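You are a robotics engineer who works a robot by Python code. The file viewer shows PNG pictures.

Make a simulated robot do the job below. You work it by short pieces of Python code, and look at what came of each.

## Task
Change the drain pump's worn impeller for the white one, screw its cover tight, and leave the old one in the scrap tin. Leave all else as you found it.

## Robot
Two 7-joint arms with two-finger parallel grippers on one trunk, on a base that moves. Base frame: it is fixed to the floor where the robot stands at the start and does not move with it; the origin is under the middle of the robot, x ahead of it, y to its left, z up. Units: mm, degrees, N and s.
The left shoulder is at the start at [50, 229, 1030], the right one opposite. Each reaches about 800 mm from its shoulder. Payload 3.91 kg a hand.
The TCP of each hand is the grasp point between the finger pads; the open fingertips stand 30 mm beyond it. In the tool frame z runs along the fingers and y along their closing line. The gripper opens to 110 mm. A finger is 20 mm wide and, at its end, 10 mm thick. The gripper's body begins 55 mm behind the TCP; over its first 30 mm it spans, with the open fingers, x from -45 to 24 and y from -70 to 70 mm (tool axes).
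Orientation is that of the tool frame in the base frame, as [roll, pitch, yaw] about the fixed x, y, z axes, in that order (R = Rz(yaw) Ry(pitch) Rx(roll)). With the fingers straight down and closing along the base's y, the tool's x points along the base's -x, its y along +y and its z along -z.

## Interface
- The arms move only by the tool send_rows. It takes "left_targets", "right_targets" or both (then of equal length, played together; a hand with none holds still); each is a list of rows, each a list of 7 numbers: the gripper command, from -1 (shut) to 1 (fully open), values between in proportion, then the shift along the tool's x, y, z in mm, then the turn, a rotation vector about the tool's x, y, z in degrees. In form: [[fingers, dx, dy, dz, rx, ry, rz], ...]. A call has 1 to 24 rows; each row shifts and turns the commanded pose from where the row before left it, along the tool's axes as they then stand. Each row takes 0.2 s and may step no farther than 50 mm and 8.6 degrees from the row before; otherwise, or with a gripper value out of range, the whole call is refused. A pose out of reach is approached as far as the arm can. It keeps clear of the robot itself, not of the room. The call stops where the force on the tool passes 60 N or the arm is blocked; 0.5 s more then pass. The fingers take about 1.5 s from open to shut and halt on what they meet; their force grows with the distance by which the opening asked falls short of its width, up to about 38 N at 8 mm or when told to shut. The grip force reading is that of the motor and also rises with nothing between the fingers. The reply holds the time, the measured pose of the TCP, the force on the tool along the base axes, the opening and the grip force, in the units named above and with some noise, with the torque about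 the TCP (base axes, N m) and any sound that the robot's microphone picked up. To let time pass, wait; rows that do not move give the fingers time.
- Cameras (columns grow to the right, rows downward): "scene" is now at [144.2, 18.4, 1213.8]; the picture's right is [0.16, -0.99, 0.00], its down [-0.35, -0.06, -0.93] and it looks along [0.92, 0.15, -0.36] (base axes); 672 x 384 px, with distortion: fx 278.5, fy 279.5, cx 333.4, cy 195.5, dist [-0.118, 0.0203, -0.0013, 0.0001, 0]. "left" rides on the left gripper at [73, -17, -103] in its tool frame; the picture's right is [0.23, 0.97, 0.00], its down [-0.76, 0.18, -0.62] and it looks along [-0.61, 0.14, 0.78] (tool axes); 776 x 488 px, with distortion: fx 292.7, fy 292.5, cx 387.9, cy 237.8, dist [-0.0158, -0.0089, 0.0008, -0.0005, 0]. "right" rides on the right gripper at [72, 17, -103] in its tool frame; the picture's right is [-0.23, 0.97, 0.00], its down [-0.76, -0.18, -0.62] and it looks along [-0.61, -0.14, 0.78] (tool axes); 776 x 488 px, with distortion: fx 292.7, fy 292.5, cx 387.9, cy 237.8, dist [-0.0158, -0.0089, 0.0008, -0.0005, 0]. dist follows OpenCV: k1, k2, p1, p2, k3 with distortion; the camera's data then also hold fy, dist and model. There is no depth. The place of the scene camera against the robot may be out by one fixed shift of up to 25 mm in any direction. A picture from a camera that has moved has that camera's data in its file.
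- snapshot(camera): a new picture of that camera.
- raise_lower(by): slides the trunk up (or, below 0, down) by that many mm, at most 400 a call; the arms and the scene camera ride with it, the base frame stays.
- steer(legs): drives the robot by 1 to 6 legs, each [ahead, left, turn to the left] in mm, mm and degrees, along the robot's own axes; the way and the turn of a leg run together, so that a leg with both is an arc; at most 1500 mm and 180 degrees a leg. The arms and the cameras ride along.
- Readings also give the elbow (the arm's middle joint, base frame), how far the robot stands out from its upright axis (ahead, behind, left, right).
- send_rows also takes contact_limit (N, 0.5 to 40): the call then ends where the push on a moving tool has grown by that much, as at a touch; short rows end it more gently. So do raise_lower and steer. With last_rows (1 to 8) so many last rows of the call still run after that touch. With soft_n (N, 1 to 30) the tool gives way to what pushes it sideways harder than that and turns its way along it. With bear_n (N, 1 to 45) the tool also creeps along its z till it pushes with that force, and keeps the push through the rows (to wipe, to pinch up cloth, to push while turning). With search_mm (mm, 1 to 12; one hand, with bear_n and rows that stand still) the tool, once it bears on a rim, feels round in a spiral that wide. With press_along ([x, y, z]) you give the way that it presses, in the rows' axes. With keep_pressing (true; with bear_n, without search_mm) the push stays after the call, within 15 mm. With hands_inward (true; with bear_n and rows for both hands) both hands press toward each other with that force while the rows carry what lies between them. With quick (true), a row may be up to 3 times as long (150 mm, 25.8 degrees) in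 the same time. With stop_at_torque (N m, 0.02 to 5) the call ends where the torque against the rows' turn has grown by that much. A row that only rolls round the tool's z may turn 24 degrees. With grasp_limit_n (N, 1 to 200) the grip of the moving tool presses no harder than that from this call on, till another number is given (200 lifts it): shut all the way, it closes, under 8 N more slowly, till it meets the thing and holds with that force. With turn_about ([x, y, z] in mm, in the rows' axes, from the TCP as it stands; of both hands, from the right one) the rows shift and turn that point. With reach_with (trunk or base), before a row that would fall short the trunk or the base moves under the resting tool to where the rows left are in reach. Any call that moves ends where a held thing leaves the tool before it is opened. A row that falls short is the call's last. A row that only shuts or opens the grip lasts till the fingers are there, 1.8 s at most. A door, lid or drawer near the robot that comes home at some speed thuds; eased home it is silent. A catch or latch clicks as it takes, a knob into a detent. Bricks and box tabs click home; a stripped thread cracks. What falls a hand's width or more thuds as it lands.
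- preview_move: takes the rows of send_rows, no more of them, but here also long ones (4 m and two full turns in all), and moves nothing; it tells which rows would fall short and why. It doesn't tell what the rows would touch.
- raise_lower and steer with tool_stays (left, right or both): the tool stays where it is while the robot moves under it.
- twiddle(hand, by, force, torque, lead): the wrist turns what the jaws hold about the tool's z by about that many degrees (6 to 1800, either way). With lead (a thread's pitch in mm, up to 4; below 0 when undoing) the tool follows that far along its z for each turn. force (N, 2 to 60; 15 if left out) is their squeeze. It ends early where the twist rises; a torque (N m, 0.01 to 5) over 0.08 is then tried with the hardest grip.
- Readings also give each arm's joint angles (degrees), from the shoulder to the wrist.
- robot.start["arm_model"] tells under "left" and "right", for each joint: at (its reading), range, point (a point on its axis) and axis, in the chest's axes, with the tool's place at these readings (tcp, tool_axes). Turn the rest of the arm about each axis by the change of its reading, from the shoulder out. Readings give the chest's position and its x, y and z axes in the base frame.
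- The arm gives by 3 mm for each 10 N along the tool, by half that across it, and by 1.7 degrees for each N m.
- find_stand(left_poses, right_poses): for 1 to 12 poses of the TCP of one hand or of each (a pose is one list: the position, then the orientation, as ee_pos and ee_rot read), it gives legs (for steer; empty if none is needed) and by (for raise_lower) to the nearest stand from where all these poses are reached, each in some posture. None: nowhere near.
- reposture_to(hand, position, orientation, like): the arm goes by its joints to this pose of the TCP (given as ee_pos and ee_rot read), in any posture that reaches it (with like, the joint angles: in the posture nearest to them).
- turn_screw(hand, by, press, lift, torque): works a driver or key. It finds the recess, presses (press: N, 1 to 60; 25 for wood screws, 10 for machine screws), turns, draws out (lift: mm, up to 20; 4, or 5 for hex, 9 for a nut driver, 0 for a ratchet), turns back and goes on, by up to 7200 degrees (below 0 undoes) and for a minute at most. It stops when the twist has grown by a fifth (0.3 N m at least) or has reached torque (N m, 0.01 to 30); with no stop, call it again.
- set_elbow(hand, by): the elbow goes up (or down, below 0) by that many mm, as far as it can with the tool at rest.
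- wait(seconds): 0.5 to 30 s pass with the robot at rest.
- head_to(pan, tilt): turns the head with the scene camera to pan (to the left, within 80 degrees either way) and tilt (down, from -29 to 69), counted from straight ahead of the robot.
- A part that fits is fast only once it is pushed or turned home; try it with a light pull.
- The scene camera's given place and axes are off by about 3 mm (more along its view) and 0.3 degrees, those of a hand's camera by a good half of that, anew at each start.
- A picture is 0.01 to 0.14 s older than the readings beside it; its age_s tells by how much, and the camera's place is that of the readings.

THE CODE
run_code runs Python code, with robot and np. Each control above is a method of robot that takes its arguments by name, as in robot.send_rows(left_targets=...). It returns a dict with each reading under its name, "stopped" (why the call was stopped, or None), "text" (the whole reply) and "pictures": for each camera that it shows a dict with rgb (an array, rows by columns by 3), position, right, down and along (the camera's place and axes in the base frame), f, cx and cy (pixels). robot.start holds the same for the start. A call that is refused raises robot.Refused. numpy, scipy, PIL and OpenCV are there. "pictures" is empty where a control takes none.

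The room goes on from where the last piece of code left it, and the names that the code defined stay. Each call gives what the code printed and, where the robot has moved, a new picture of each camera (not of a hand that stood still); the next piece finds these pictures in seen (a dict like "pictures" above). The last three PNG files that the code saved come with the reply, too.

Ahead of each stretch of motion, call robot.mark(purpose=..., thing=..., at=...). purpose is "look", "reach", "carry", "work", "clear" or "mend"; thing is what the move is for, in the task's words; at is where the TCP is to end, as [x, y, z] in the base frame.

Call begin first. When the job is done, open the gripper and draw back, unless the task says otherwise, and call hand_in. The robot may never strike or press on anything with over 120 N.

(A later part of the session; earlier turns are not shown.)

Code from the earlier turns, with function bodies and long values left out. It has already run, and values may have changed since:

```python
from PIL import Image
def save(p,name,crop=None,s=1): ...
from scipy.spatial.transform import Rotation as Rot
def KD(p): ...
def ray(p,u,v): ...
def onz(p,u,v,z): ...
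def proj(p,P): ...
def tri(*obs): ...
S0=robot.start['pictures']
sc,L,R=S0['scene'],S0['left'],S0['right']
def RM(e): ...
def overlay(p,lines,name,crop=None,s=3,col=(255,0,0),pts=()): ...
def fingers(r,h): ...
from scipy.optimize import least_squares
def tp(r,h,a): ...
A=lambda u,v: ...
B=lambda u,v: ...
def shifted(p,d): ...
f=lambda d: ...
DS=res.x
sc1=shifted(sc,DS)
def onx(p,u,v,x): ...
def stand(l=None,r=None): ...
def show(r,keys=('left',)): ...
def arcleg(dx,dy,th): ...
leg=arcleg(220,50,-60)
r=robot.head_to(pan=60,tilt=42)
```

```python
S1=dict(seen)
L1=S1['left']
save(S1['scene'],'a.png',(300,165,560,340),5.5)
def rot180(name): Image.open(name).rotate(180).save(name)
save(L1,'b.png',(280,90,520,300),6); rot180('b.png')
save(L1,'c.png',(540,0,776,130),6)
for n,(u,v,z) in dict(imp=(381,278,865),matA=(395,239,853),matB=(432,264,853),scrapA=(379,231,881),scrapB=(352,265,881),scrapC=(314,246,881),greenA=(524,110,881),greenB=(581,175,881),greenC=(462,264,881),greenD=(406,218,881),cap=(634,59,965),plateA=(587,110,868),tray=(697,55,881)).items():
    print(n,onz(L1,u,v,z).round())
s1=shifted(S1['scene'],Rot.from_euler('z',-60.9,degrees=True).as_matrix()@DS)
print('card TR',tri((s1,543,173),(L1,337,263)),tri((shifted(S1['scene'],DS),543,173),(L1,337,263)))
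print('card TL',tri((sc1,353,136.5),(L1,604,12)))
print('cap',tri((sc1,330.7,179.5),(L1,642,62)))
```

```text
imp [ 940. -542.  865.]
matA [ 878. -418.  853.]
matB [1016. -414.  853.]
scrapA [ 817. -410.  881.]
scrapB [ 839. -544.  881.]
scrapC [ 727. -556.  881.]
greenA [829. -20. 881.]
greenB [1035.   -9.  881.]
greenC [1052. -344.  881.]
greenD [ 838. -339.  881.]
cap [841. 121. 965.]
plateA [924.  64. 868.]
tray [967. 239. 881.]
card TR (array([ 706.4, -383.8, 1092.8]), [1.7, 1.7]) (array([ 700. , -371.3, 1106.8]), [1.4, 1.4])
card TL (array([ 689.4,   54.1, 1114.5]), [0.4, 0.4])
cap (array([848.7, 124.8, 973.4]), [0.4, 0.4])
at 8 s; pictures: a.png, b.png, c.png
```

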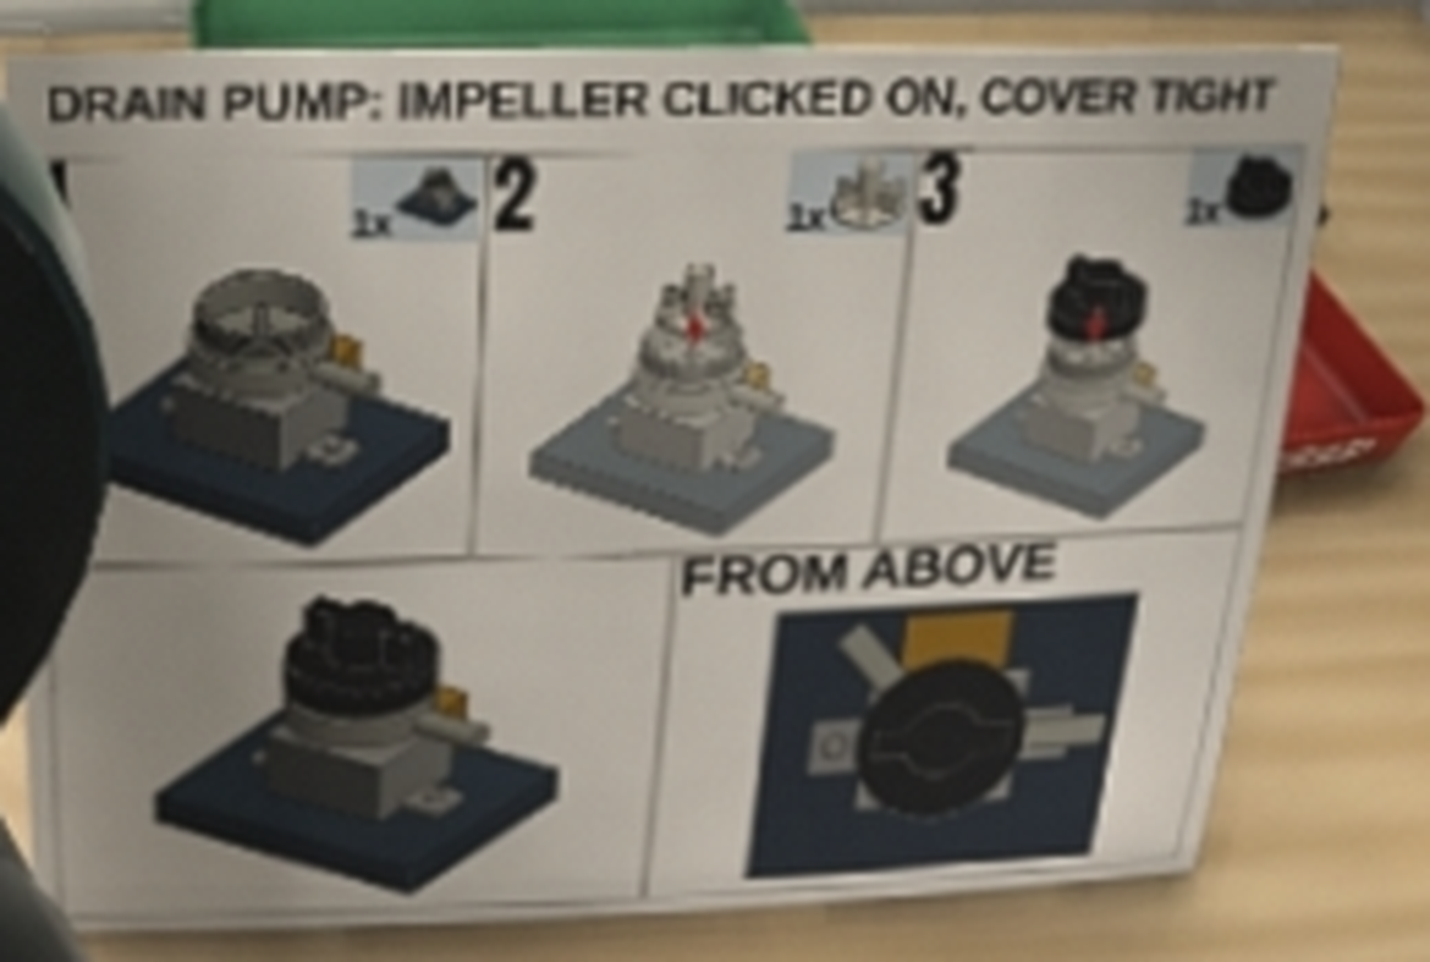

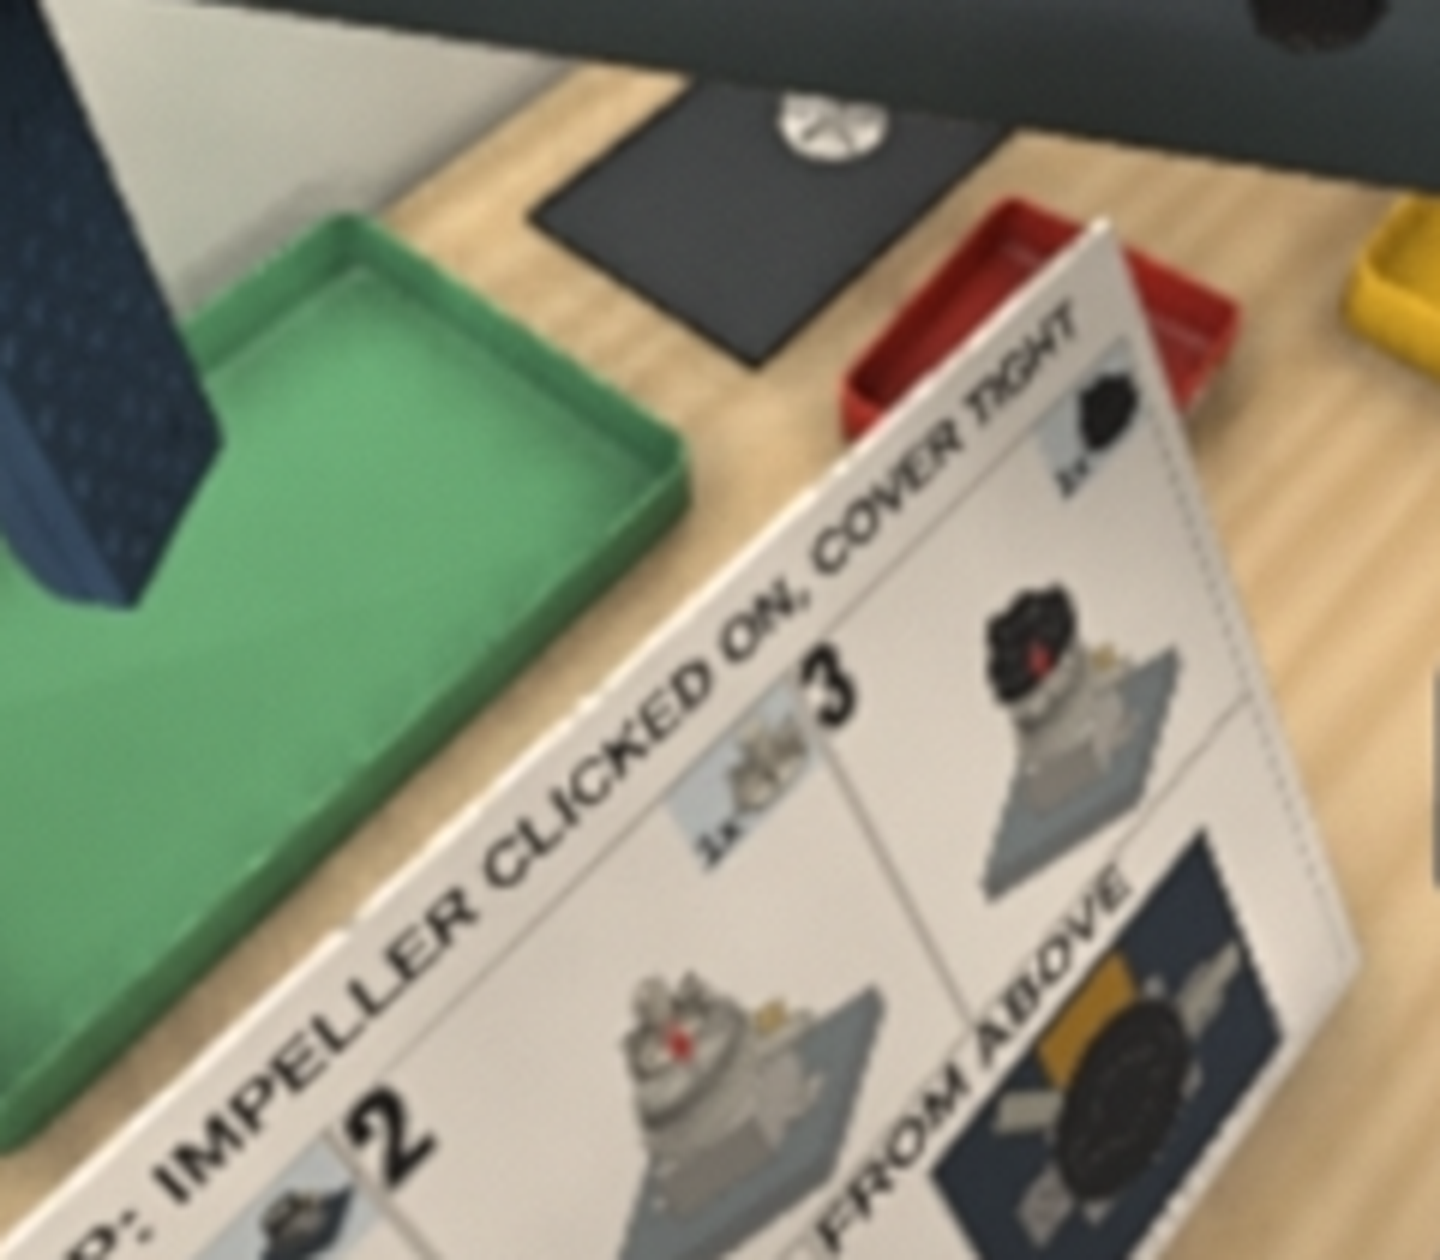

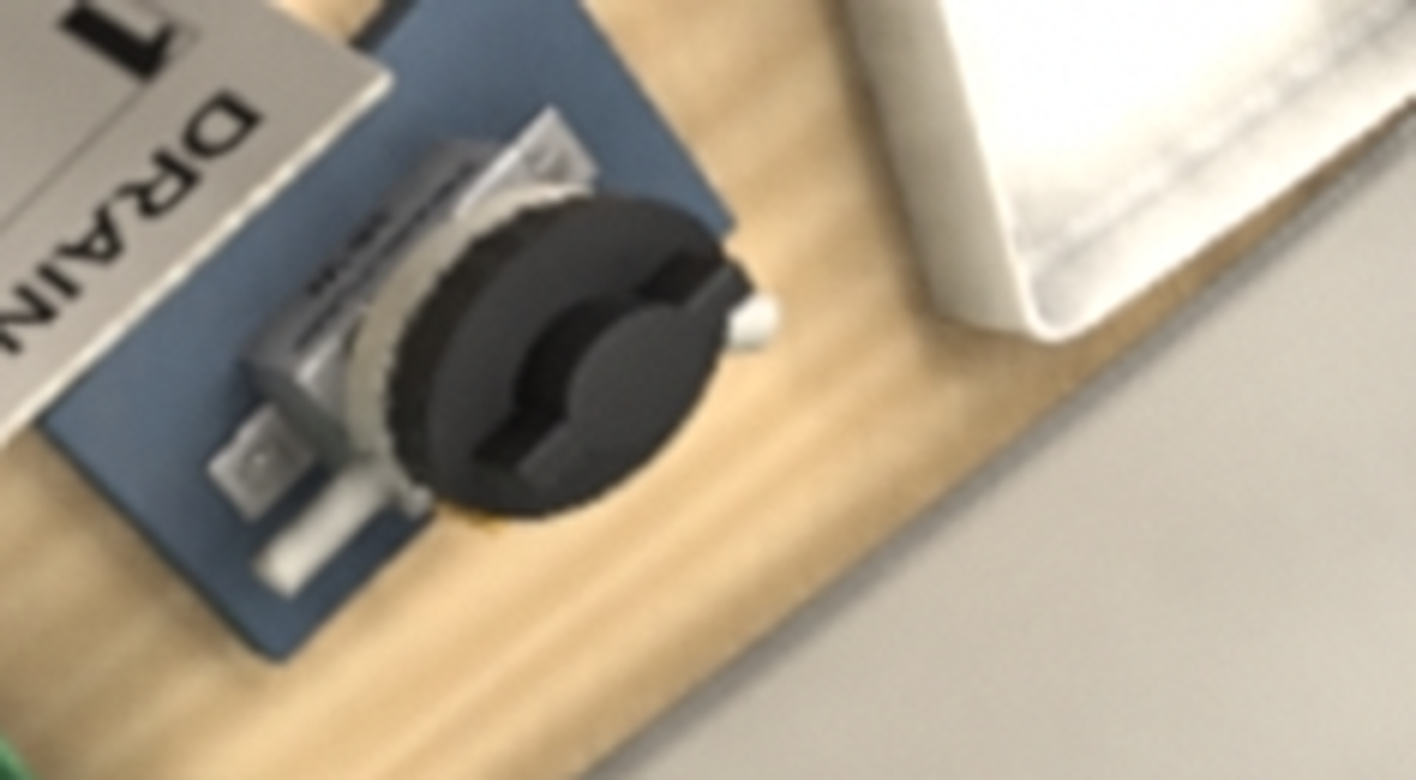

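```python
AM=robot.start['arm_model']
def fk(h,q):
    m=AM[h];Rm=np.eye(3);t=np.zeros(3);pts=[]
    for i in range(7):
        a=np.array(m['axis'][i]);a=a/np.linalg.norm(a);p=np.array(m['point'][i])
        pts.append(Rm@p+t)
        Ri=Rot.from_rotvec(a*np.radians(q[i]-m['at'][i])).as_matrix()
        t=Rm@(p-Ri@p)+t;Rm=Rm@Ri
    return Rm@np.array(m['tcp'])+t,Rm@np.array(m['tool_axes']).T,pts
def chest(r): return np.array(r['chest position']),np.array(r['chest axes']).T
def ik(h,P,Rt,q0,C,Rc,wq=0.02):
    m=AM[h];rg=np.array(m['range']);q0=np.clip(np.array(q0,float),rg[:,0]+.01,rg[:,1]-.01)
    def f(q):
        p,Rm,_=fk(h,q)
        return np.r_[C+Rc@p-P,np.degrees(Rot.from_matrix(Rt.T@Rc@Rm).as_rotvec())*3,wq*(q-q0)]
    s=least_squares(f,q0,bounds=(rg[:,0],rg[:,1]))
    return s.x,np.linalg.norm(s.fun[:6]),[C+Rc@p for p in fk(h,s.x)[2]]
def down(yaw): return RM([180,0,yaw])
def pose(r,h='left'): return np.array(r[h+'_ee_pos'],float),RM(r[h+'_ee_rot'])
def rows_from(P0,R0,poses,grips):
    rows=[]
    for (P,Rt),g in zip(poses,grips):
        rows.append([float(g)]+list(map(float,R0.T@(P-P0)))+list(map(float,np.degrees(Rot.from_matrix(R0.T@Rt).as_rotvec()))))
        P0,R0=P,Rt
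    return rows
from scipy.interpolate import PchipInterpolator
def smooth(wps,n=None,vmax=45,wmax=8.2,ease=True):
    W=np.array(wps,float)
    d=np.maximum(np.linalg.norm(np.diff(W[:,:3],axis=0),axis=1)/vmax,np.abs(np.diff(W[:,3]))/wmax)
    s=np.r_[0,np.cumsum(np.maximum(d,1e-3))];f=PchipInterpolator(s,W)
    n=n or max(1,int(np.ceil(s[-1])))
    while True:
        w=np.ones(n)
        if ease and n>=4: w[0]=w[-1]=0.55
        X=f(np.r_[0,np.cumsum(w)]/w.sum()*s[-1])
        if np.linalg.norm(np.diff(X[:,:3],axis=0),axis=1).max()<=min(49.5,vmax*1.1) and np.abs(np.diff(X[:,3])).max()<=wmax*1.03: return X[1:]
        n+=1
C,Rc=chest(r);q=r['left_joint angles']
print(C+Rc@fk('left',q)[0],r['left_ee_pos'])
for yawend in (119,60,0,200):
  q=r['left_joint angles']
  for X in smooth([[595,-134,1339,119],[680,150,1230,(119+yawend)/2],[770,180,1110,yawend*.8+24],[850,125,1040,yawend],[850,125,945,yawend]]):
    q,e,pts=ik('left',X[:3],down(X[3]),q,C,Rc)
  print(yawend,q.round(),round(e,1),pts[3].round())
print('wall',onz(S1['right'],0,86,0).round(),onz(S1['right'],410,168,0).round(),onz(S1['right'],200,124,0).round())
print(robot.preview_move(left_targets=rows_from(*pose(r),[(np.array([680,150,1230.]),down(119)),(np.array([850,125,1040.]),down(119)),(np.array([850,125,945.]),down(119))],[1,1,1]))['text'])
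```

```text
[ 594.66514151 -135.03488533 1340.24232215] [595.0, -133.7, 1339.5]
119 [  78.  108. -105.   99.   89.  -63.   -9.] 0.0 [ 671.  325. 1270.]
60 [  82.  108. -108.   99.   88.  -65.  -68.] 0.0 [ 669.  328. 1263.]
0 [  86.  108. -110.   99.   87.  -66. -128.] 0.0 [ 667.  329. 1258.]
200 [  70.  107. -100.   99.   91.  -61.   72.] 0.0 [ 674.  321. 1281.]
wall [-1454.  -948.     0.] [ 555. -846.    0.] [-497. -904.    0.]
every row is in reach
at 8 s; pictures: scene
```

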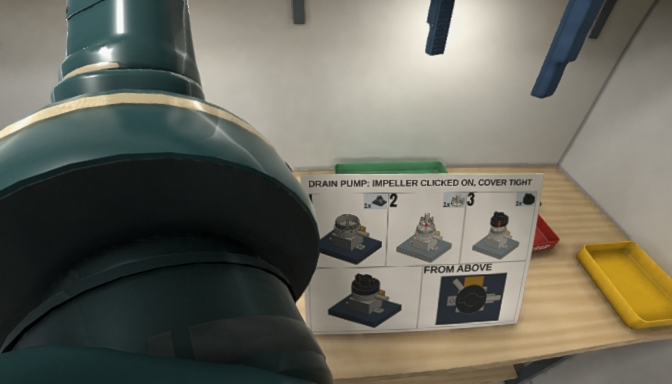

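```python
def yaw_of(r,near=None,h='left'):
    Rm=RM(r[h+'_ee_rot']);y=np.degrees(np.arctan2(Rm[1,0],Rm[0,0]))
    if near is not None: y=(y-near+180)%360-180+near
    return y
def gcmd(w): return float(np.clip(w/55.-1,-1,1))
YAW=119.
def go(wps,g,vmax=45,wmax=8.2,ease=True,hold=0,**kw):
    global r,YAW
    P0,R0=pose(r);y0=yaw_of(r,YAW)
    X=smooth([list(P0)+[y0]]+[list(w) for w in wps],vmax=vmax,wmax=wmax,ease=ease)
    gs=[g]*len(X) if np.isscalar(g) else list(np.linspace(g[0],g[1],len(X)+1)[1:])
    rows=rows_from(P0,R0,[(x[:3],down(x[3])) for x in X],gs)+[[gs[-1],0,0,0,0,0,0]]*hold
    for i in range(0,len(rows),24):
        r=robot.send_rows(left_targets=rows[i:i+24],**kw)
        if r['stopped']: break
    YAW=yaw_of(r,X[-1][3] if not r['stopped'] else (y0+X[-1][3])/2)
    show(r);return r
robot.mark(purpose='reach',thing="drain pump's cover",at=[850,125,1030])
go([[675,130,1235,85],[785,175,1110,55]],1)
```

```text
stopped: None | t 11.3
left pos [785.5, 174.0, 1108.3] rot [-179.8, -0.3, 54.9] F [-0.6, -0.9, 0.5] T [0.01, -0.03, 0.03] w 109.8 gf 0.1
  q [78.5, 129.5, -77.6, 118.1, 97.9, -89.9, -74.8] elbow [574.5, 392.5, 1298.8]
base [216.0, 44.7, -60.9] chest [219.2, 45.5, 1258.8] head [60.0, 42.1]
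  >> left joints allow a turn about the tool's z of: [90.0, -250.0]
at 11 s; pictures: scene, left
```

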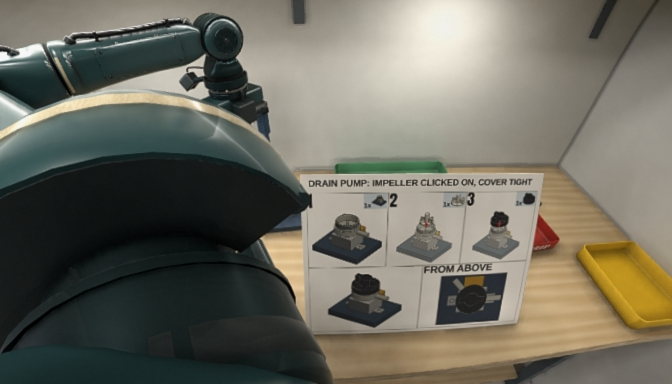

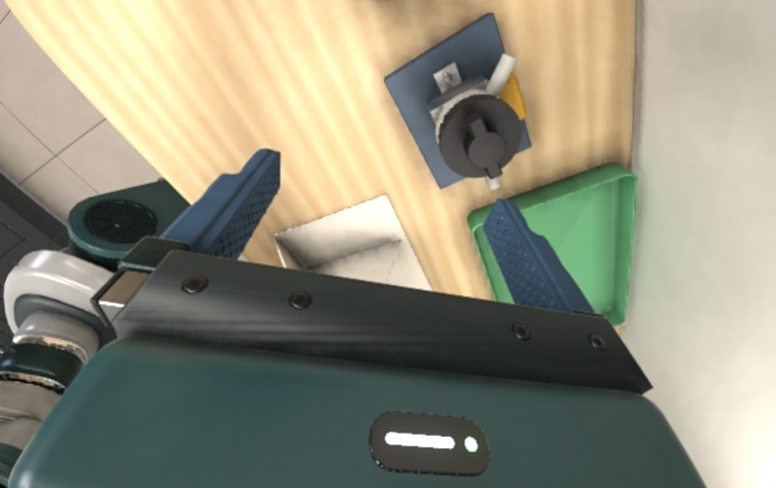

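```python
L2=seen['left']
def circ(c,rad,z,n=72):
    a=np.linspace(0,2*np.pi,n+1);return np.stack([c[0]+rad*np.cos(a),c[1]+rad*np.sin(a),np.full(n+1,z)],1)
save(L2,'a.png',(420,70,550,200),9)
print(tri((L2,486.5,151),(L1,647.5,65.5)))
print('plate',tri((L2,440,188),(L1,586,110)),tri((L2,493,13),(L1,662,37)))
```

```text
(array([853.3, 125.6, 980.3]), [1.1, 1.1])
plate (array([833.1,  61.2, 950.9]), [36.7, 36.7]) (array([900.4, 206.2, 874.2]), [1.3, 1.3])
at 11 s; pictures: a.png
```

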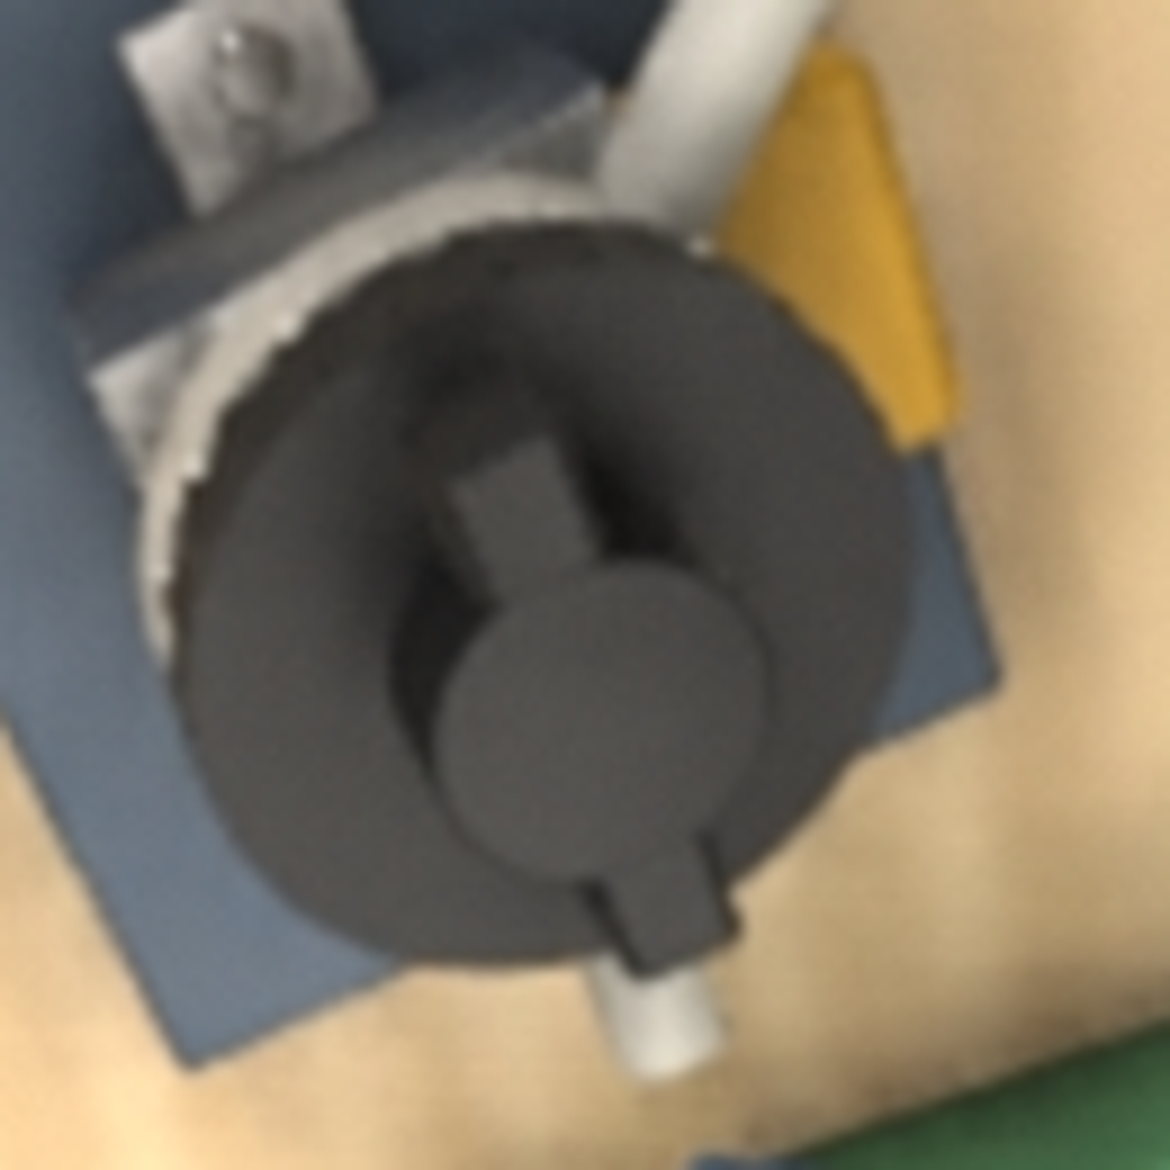

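```python
go([[835,140,1075,20],[853,125.5,1025,-10]],1)
L3=seen.get('left')
```

```text
stopped: None | t 13.6
left pos [852.6, 126.5, 1028.0] rot [179.8, 0.0, -10.2] F [0.2, 0.3, 0.3] T [-0.04, 0.01, 0.01] w 109.8 gf 0.1
  q [77.5, 112.6, -90.2, 103.1, 92.2, -77.4, -139.0] elbow [651.6, 341.6, 1282.7]
base [216.0, 44.7, -60.9] chest [219.6, 46.7, 1261.9] head [60.0, 42.1]
  >> left joints allow a turn about the tool's z of: [30.0, -310.0]
at 14 s; pictures: scene, left
```

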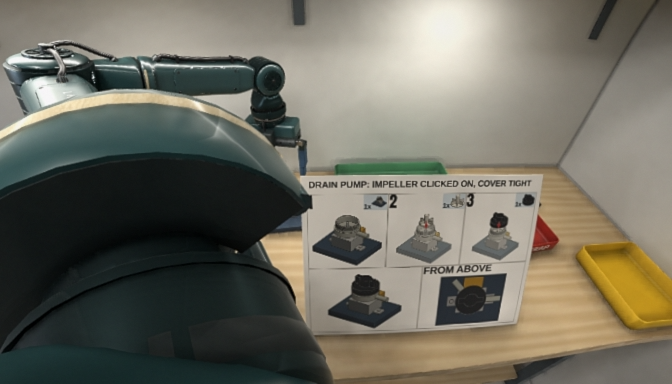

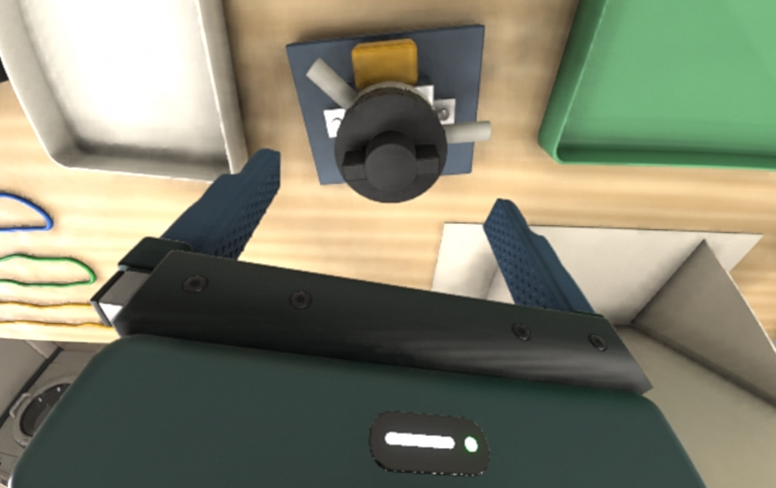

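```python
L3=seen['left']; r3=r
from scipy.ndimage import map_coordinates, gaussian_filter
def gray(p,sig=0.7): return gaussian_filter(np.asarray(p['rgb'],float).mean(2),sig)
def edge_pts(p,c,rad,z,angs,w=3,sign=0,img=None,thr=1.0):
    g=gray(p) if img is None else img;out=[]
    for a in np.radians(angs):
        e=np.array([np.cos(a),np.sin(a),0]);t=np.array([-np.sin(a),np.cos(a),0]);P=np.array([c[0],c[1],z])+rad*e
        uv,uo,ut=proj(p,[P,P+e,P+t]);tt=(ut-uv)/np.linalg.norm(ut-uv);n=np.array([-tt[1],tt[0]]);n*=np.sign(n@(uo-uv))
        s=np.arange(-w-.5,w+.51,0.1)
        pr=np.mean([map_coordinates(g,[uv[1]+s*n[1]+k*tt[1],uv[0]+s*n[0]+k*tt[0]],order=3) for k in(-1,0,1)],0)
        d=np.gradient(pr,0.1);d=np.abs(d) if sign==0 else d*sign
        i=np.argmax(d[5:-5])+5
        if 5<i<len(s)-6 and d[i]>thr: out.append(uv+s[i]*n)
    return np.array(out)
def rays(p,uvs): return np.array([ray(p,*uv)[1] for uv in uvs])
def circ_res(p,D,c,rad,z):
    o=np.array(p['position']);Q=o+D*((z-o[2])/D[:,2])[:,None]
    return np.linalg.norm(Q[:,:2]-c,axis=1)-rad
print(tri((L2,486.5,151),(L3,390.5,167)))
c=np.array([853.3,125.6])
ims=[overlay(p,[circ(c,14.5,980),circ(c,35,960)],None,cr,7) for p,cr in((L2,(425,80,540,215)),(L3,(328,75,453,210)))]
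Image.fromarray(np.hstack(ims)).save('a.png')
save(L3,'b.png',(320,70,460,210),8)
```

```text
(array([853.2, 125. , 976.6]), [0.6, 0.6])
at 14 s; pictures: a.png, b.png
```

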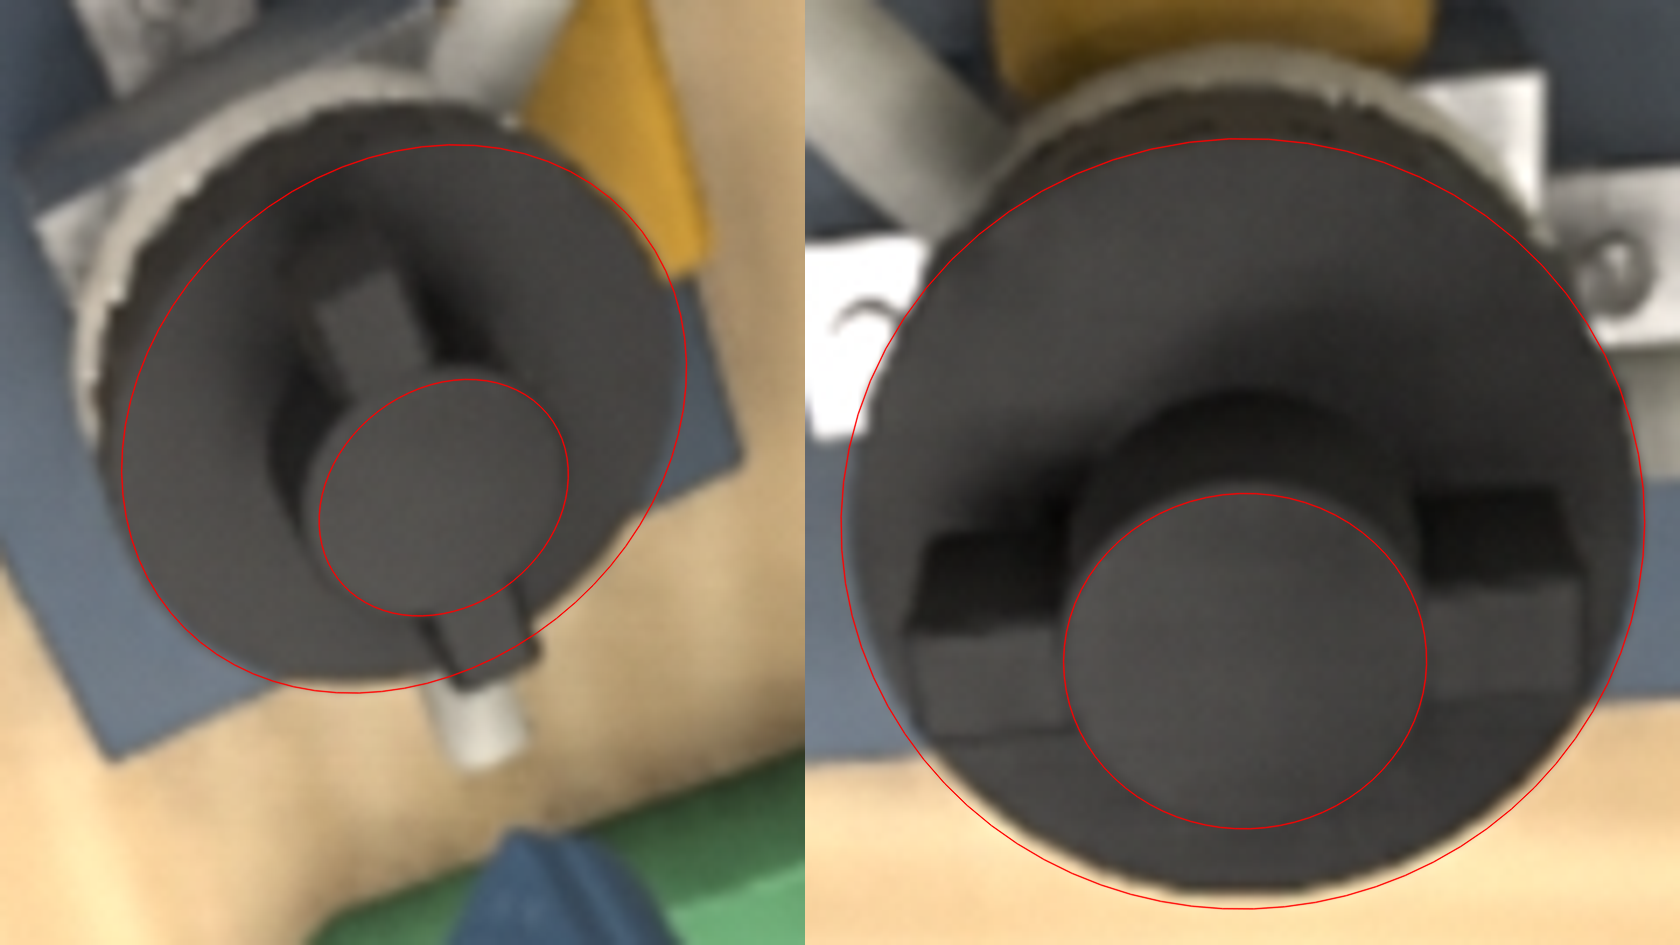

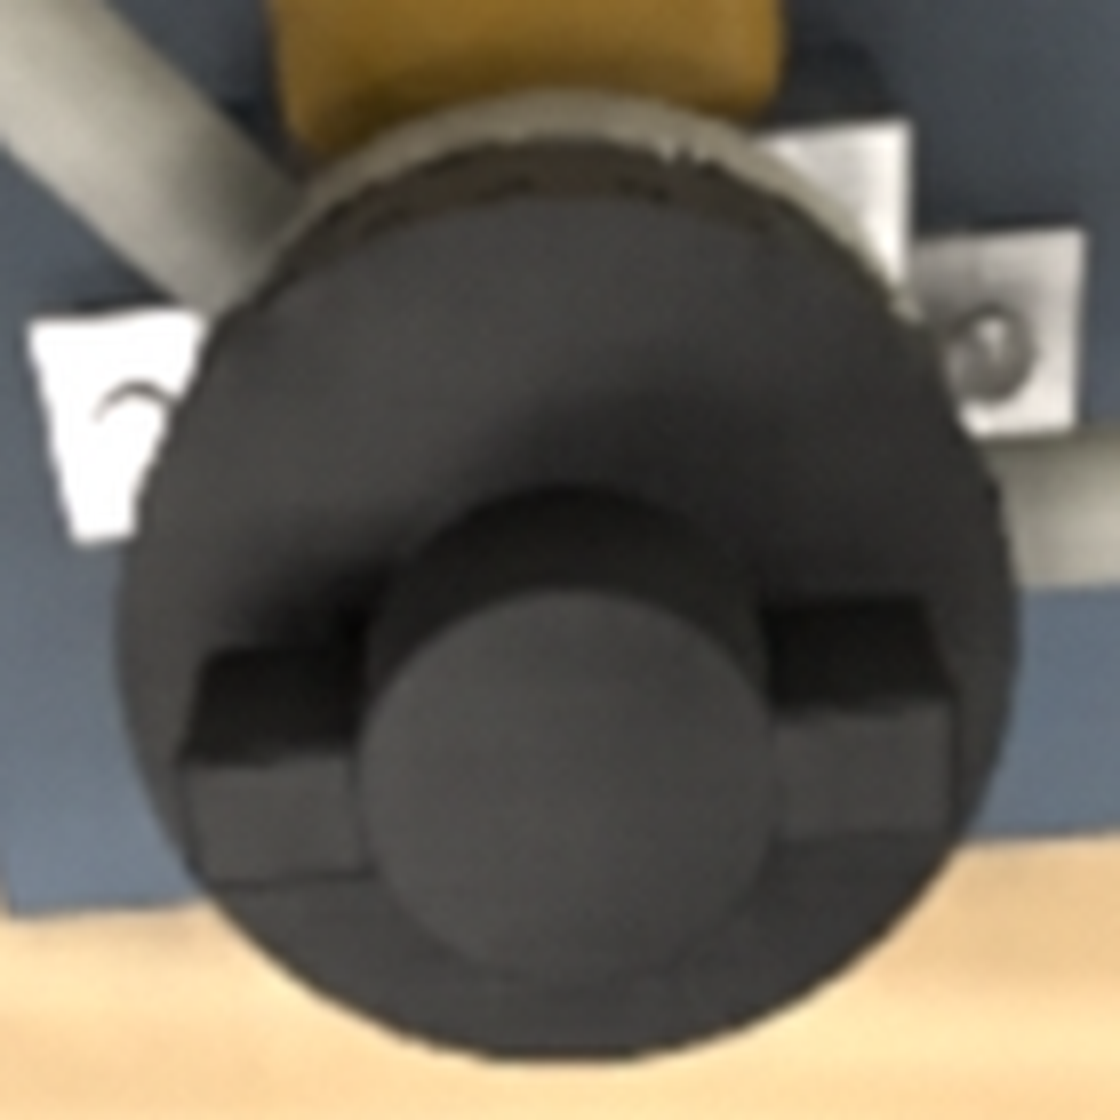

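```python
e2=edge_pts(L2,c,34.3,958,list(range(-170,-20,6)),w=4,thr=3);e3=edge_pts(L3,c,34.3,958,list(range(100,262,6)),w=4,thr=3)
b2=edge_pts(L2,c,15,977,list(range(120,200,8)),w=3,sign=-1,thr=1.5);b3=edge_pts(L3,c,15,977,list(range(-60,61,8)),w=3,sign=-1,thr=1.5)
print(len(e2),len(e3),len(b2),len(b3))
D=[rays(p,e) for p,e in((L2,e2),(L3,e3),(L2,b2),(L3,b3))]
def f(x): return np.r_[circ_res(L2,D[0],x[:2],x[2],x[3]),circ_res(L3,D[1],x[:2],x[2],x[3]),circ_res(L2,D[2],x[:2],x[4],x[5]),circ_res(L3,D[3],x[:2],x[4],x[5])]
s=least_squares(f,[853,125,34.5,958,15,977],loss='soft_l1',f_scale=.3);print(s.x.round(2),np.std(s.fun))
x=s.x
ims=[overlay(p,[circ(x[:2],x[4],x[5]),circ(x[:2],x[2],x[3]),circ(x[:2],x[2],x[3]-18)],None,cr,7) for p,cr in((L2,(425,80,540,215)),(L3,(328,75,453,210)))]
Image.fromarray(np.hstack(ims)).save('a.png')
ims=[overlay(L3,fingers(r,'left'),None,cr,7) for cr in((190,135,300,265),(470,185,580,315))]
Image.fromarray(np.hstack(ims)).save('b.png')
P0,R0=pose(r);print(R0.T@(L3['position']-P0),R0.T@L3['right'],R0.T@L3['down'],R0.T@L3['along'])
```

```text
21 27 10 16
[852.67 125.28  35.12 956.75  14.48 975.26] 0.2800067720610154
[  71.11240066  -17.20922441 -103.56070233] [2.28426380e-01 9.73640406e-01 6.98643519e-04] [-0.76090998  0.17901819 -0.62357891] [-0.60728657  0.1418988   0.78180008]
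at 14 s; pictures: a.png, b.png
```

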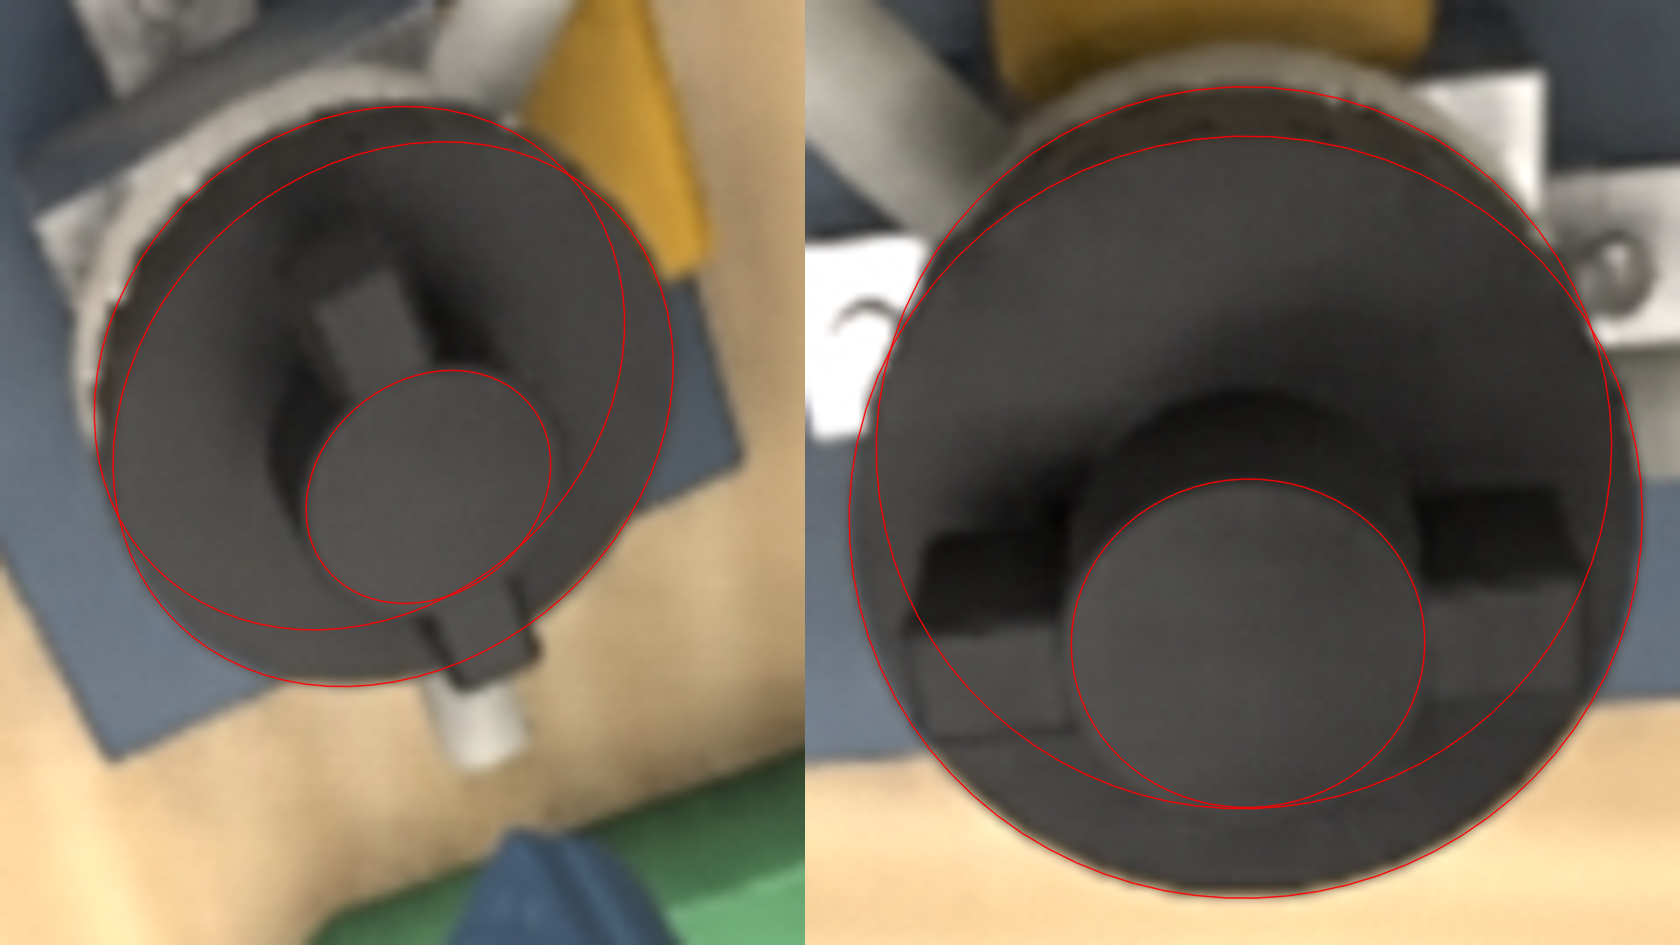

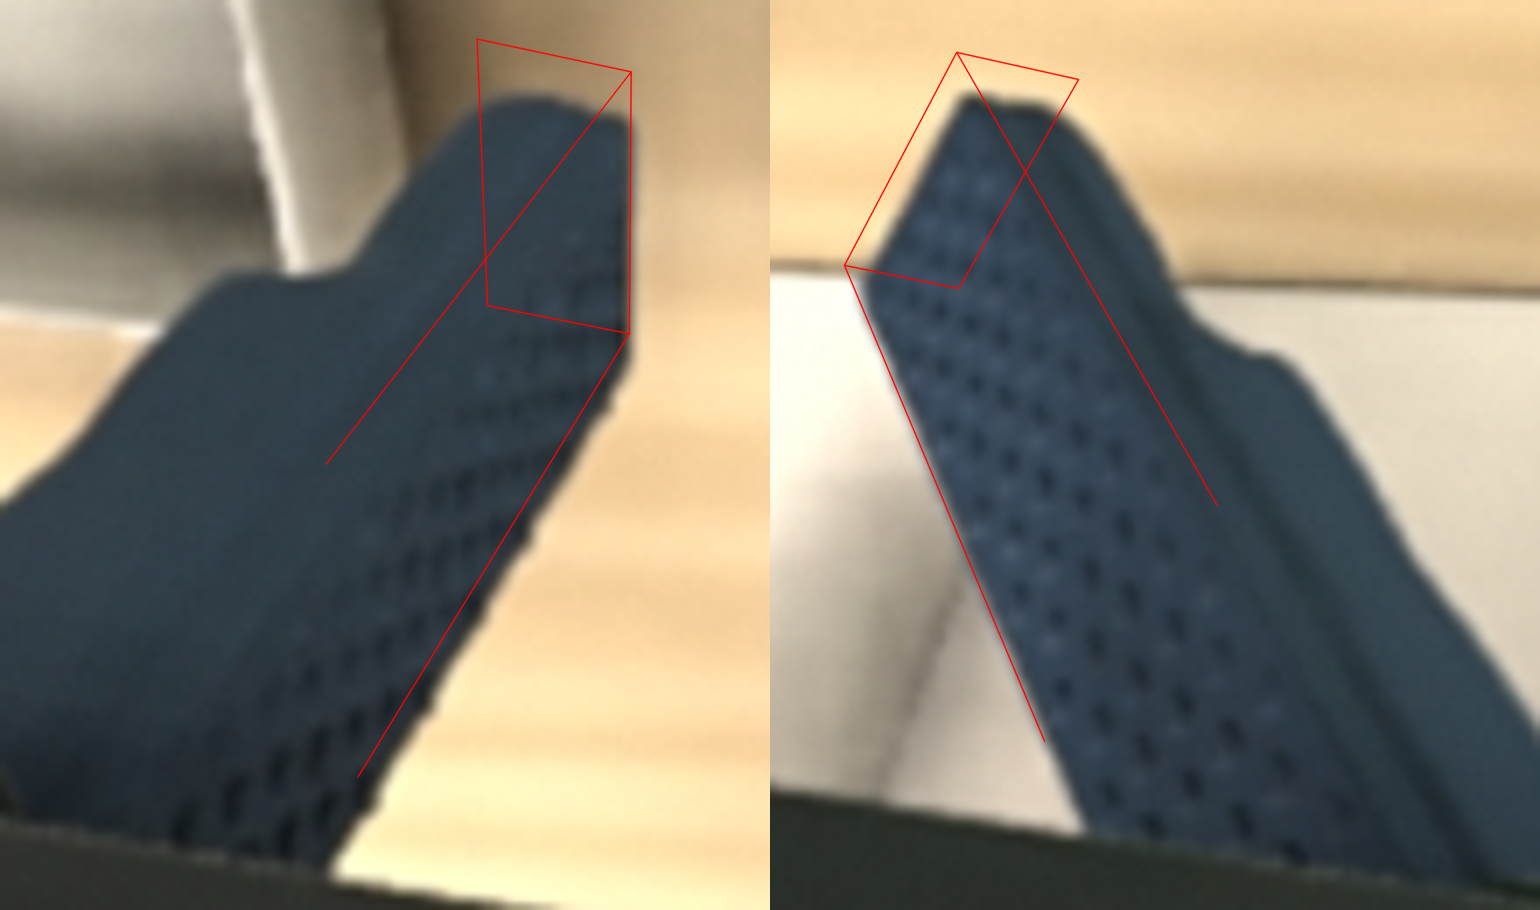

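```python
sn=robot.snapshot(camera='left');print(sn.keys());print(sn['text'])
for i in range(3):
    sn=robot.snapshot(camera='left');p=sn['pictures']['left'];print(p['position'],p['along'],p['age_s'])
print(L3['position'],L3['along'])
P0,R0=pose(robot.start);p=S0['left'];print(R0.T@(p['position']-P0),R0.T@p['right'],R0.T@p['down'],R0.T@p['along'])
print(r['pictures'].keys())
for k,p in r['pictures'].items(): print(k,p['position'],p['age_s'])
w=robot.wait(seconds=0.5);show(w)
```

```text
dict_keys(['stopped', 'text', 'taken', 'pictures'])
taken
[ 925.7  131.2 1131.5] [-0.6233 -0.0348 -0.7813] 0.021
[ 925.7  131.2 1131.5] [-0.6233 -0.0348 -0.7813] 0.021
[ 925.7  131.2 1131.5] [-0.6233 -0.0348 -0.7813] 0.021
[ 925.7  131.2 1131.5] [-0.6233 -0.0348 -0.7813]
[  72.18024329  -16.96733028 -103.25590628] [2.26599406e-01 9.73997873e-01 3.04454083e-04] [-0.76240829  0.17752989 -0.6222614 ] [-0.6061351   0.14081426  0.78280606]
dict_keys([])
stopped: None | t 14.1
left pos [852.6, 126.3, 1028.0] rot [179.8, -0.2, -10.0] F [-0.8, 0.1, 0.4] T [0.03, 0.0, 0.02] w 109.8 gf 0.1
  q [77.5, 112.6, -90.2, 103.1, 92.1, -77.4, -138.8] elbow [651.6, 341.6, 1282.7]
base [216.0, 44.7, -60.9] chest [219.5, 46.8, 1261.9] head [60.0, 42.1]
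at 14 s; pictures: scene
```

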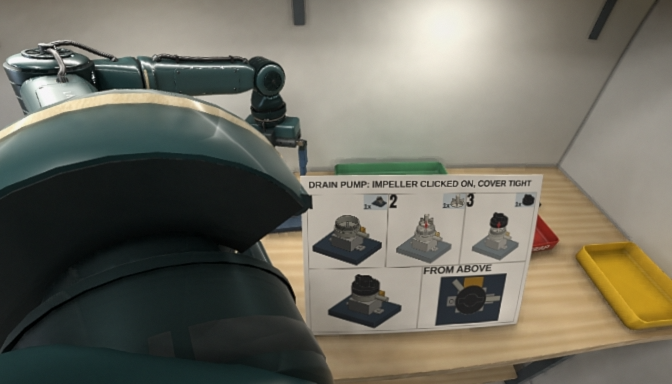

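```python
r=w
PUMP=np.array([853.5,125.5])
robot.mark(purpose='reach',thing="drain pump's cover",at=[853.5,125.5,969])
go([[853.5,125.5,969,-20]],(1,gcmd(88)),vmax=18)
r=robot.send_rows(left_targets=[[-1,0,0,0,0,0,0]]*3);show(r)
```

```text
stopped: None | t 15.4
left pos [851.0, 124.8, 969.6] rot [179.9, 0.2, -20.0] F [-0.7, -0.2, -0.1] T [0.01, 0.01, 0.0] w 88.5 gf 0.1
  q [77.1, 109.0, -100.4, 100.4, 90.4, -67.1, -148.1] elbow [666.3, 332.6, 1277.1]
base [216.0, 44.7, -60.9] chest [218.4, 45.1, 1263.0] head [60.0, 42.1]
  >> left joints allow a turn about the tool's z of: [20.0, -320.0]
stopped: None | t 16.5
left pos [851.4, 125.2, 969.2] rot [180.0, 0.1, -19.9] F [0.6, 2.1, 0.7] T [0.0, -0.03, -0.02] w 70.5 gf 37.0
  q [77.1, 109.0, -100.3, 100.4, 90.2, -67.1, -148.1] elbow [666.3, 332.6, 1277.1]
base [216.0, 44.8, -60.9] chest [218.3, 45.5, 1263.0] head [60.0, 42.1]
  >> left joints allow a turn about the tool's z of: [20.0, -320.0]
at 17 s; pictures: scene, left
```

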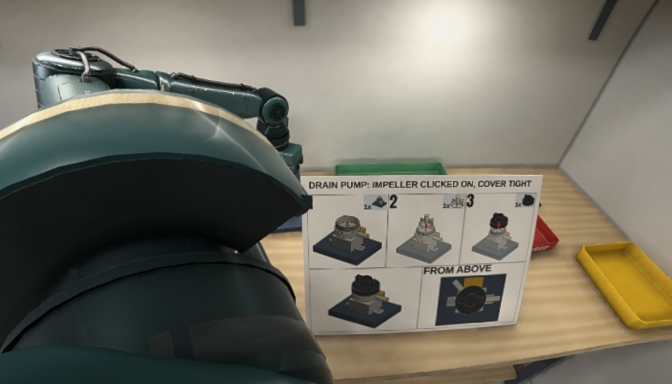

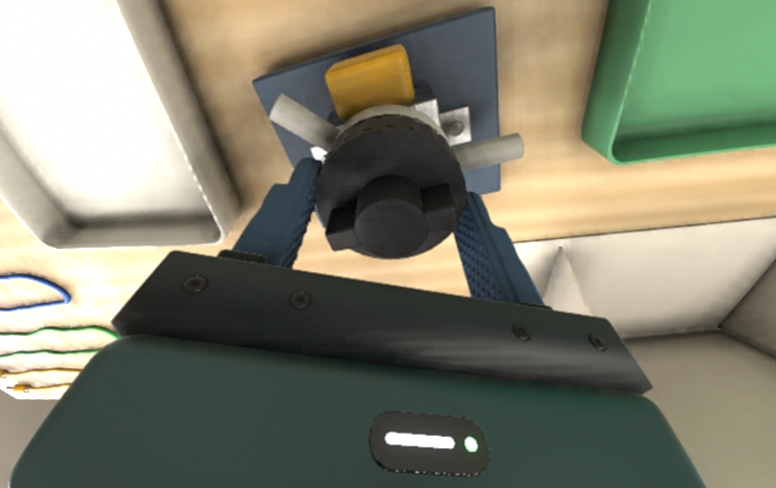

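```python
L4=seen['left'];r4=r
e4=edge_pts(L4,[852.7,125.3],35.1,956.75,list(range(110,215,5)),w=4,thr=3)
b4=edge_pts(L4,[852.7,125.3],14.5,975.3,list(range(-80,41,8)),w=3,sign=-1,thr=1.0)
print(len(e4),len(b4))
De,Db=rays(L4,e4),rays(L4,b4)
def camshift(p,d):
    # shift of the camera along tool axes
    Rc_=np.stack([p['right'],p['down'],p['along']],1);Rt=Rc_@RCT.T
    return shifted(p,Rt@np.array(d,float))
P0,R0=pose(robot.start);p=S0['left'];RCT=R0.T@np.stack([p['right'],p['down'],p['along']],1)
for dx in (0,1.5):
  V=[camshift(p,[dx,0,0]) for p in(L2,L3,L4)]
  def f(x): return np.r_[circ_res(V[0],D[0],x[:2],x[2],x[3]),circ_res(V[1],D[1],x[:2],x[2],x[3]),circ_res(V[0],D[2],x[:2],x[4],x[5]),circ_res(V[1],D[3],x[:2],x[4],x[5]),circ_res(V[2],De,x[:2],x[2],x[3]),circ_res(V[2],Db,x[:2],x[4],x[5])]
  s=least_squares(f,[853,125,34.5,958,15,977],loss='soft_l1',f_scale=.3);print(dx,s.x.round(2),np.std(s.fun))
x=s.x
overlay(V[2],[circ(x[:2],x[4],x[5]),circ(x[:2],x[2],x[3]),circ(x[:2],x[2],x[3]-18)]+fingers(r,'left'),'a.png',(270,90,520,290),6)
P0,R0=pose(r);print(R0.T@(L4['position']-P0))
```

```text
17 15
0 [852.71 125.29  35.37 956.18  14.51 975.45] 0.3231943134362035
1.5 [853.38 125.18  34.86 955.85  14.71 974.32] 0.39324600366217577
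[  72.37881908  -18.71626874 -105.12648492]
at 17 s; pictures: a.png
```

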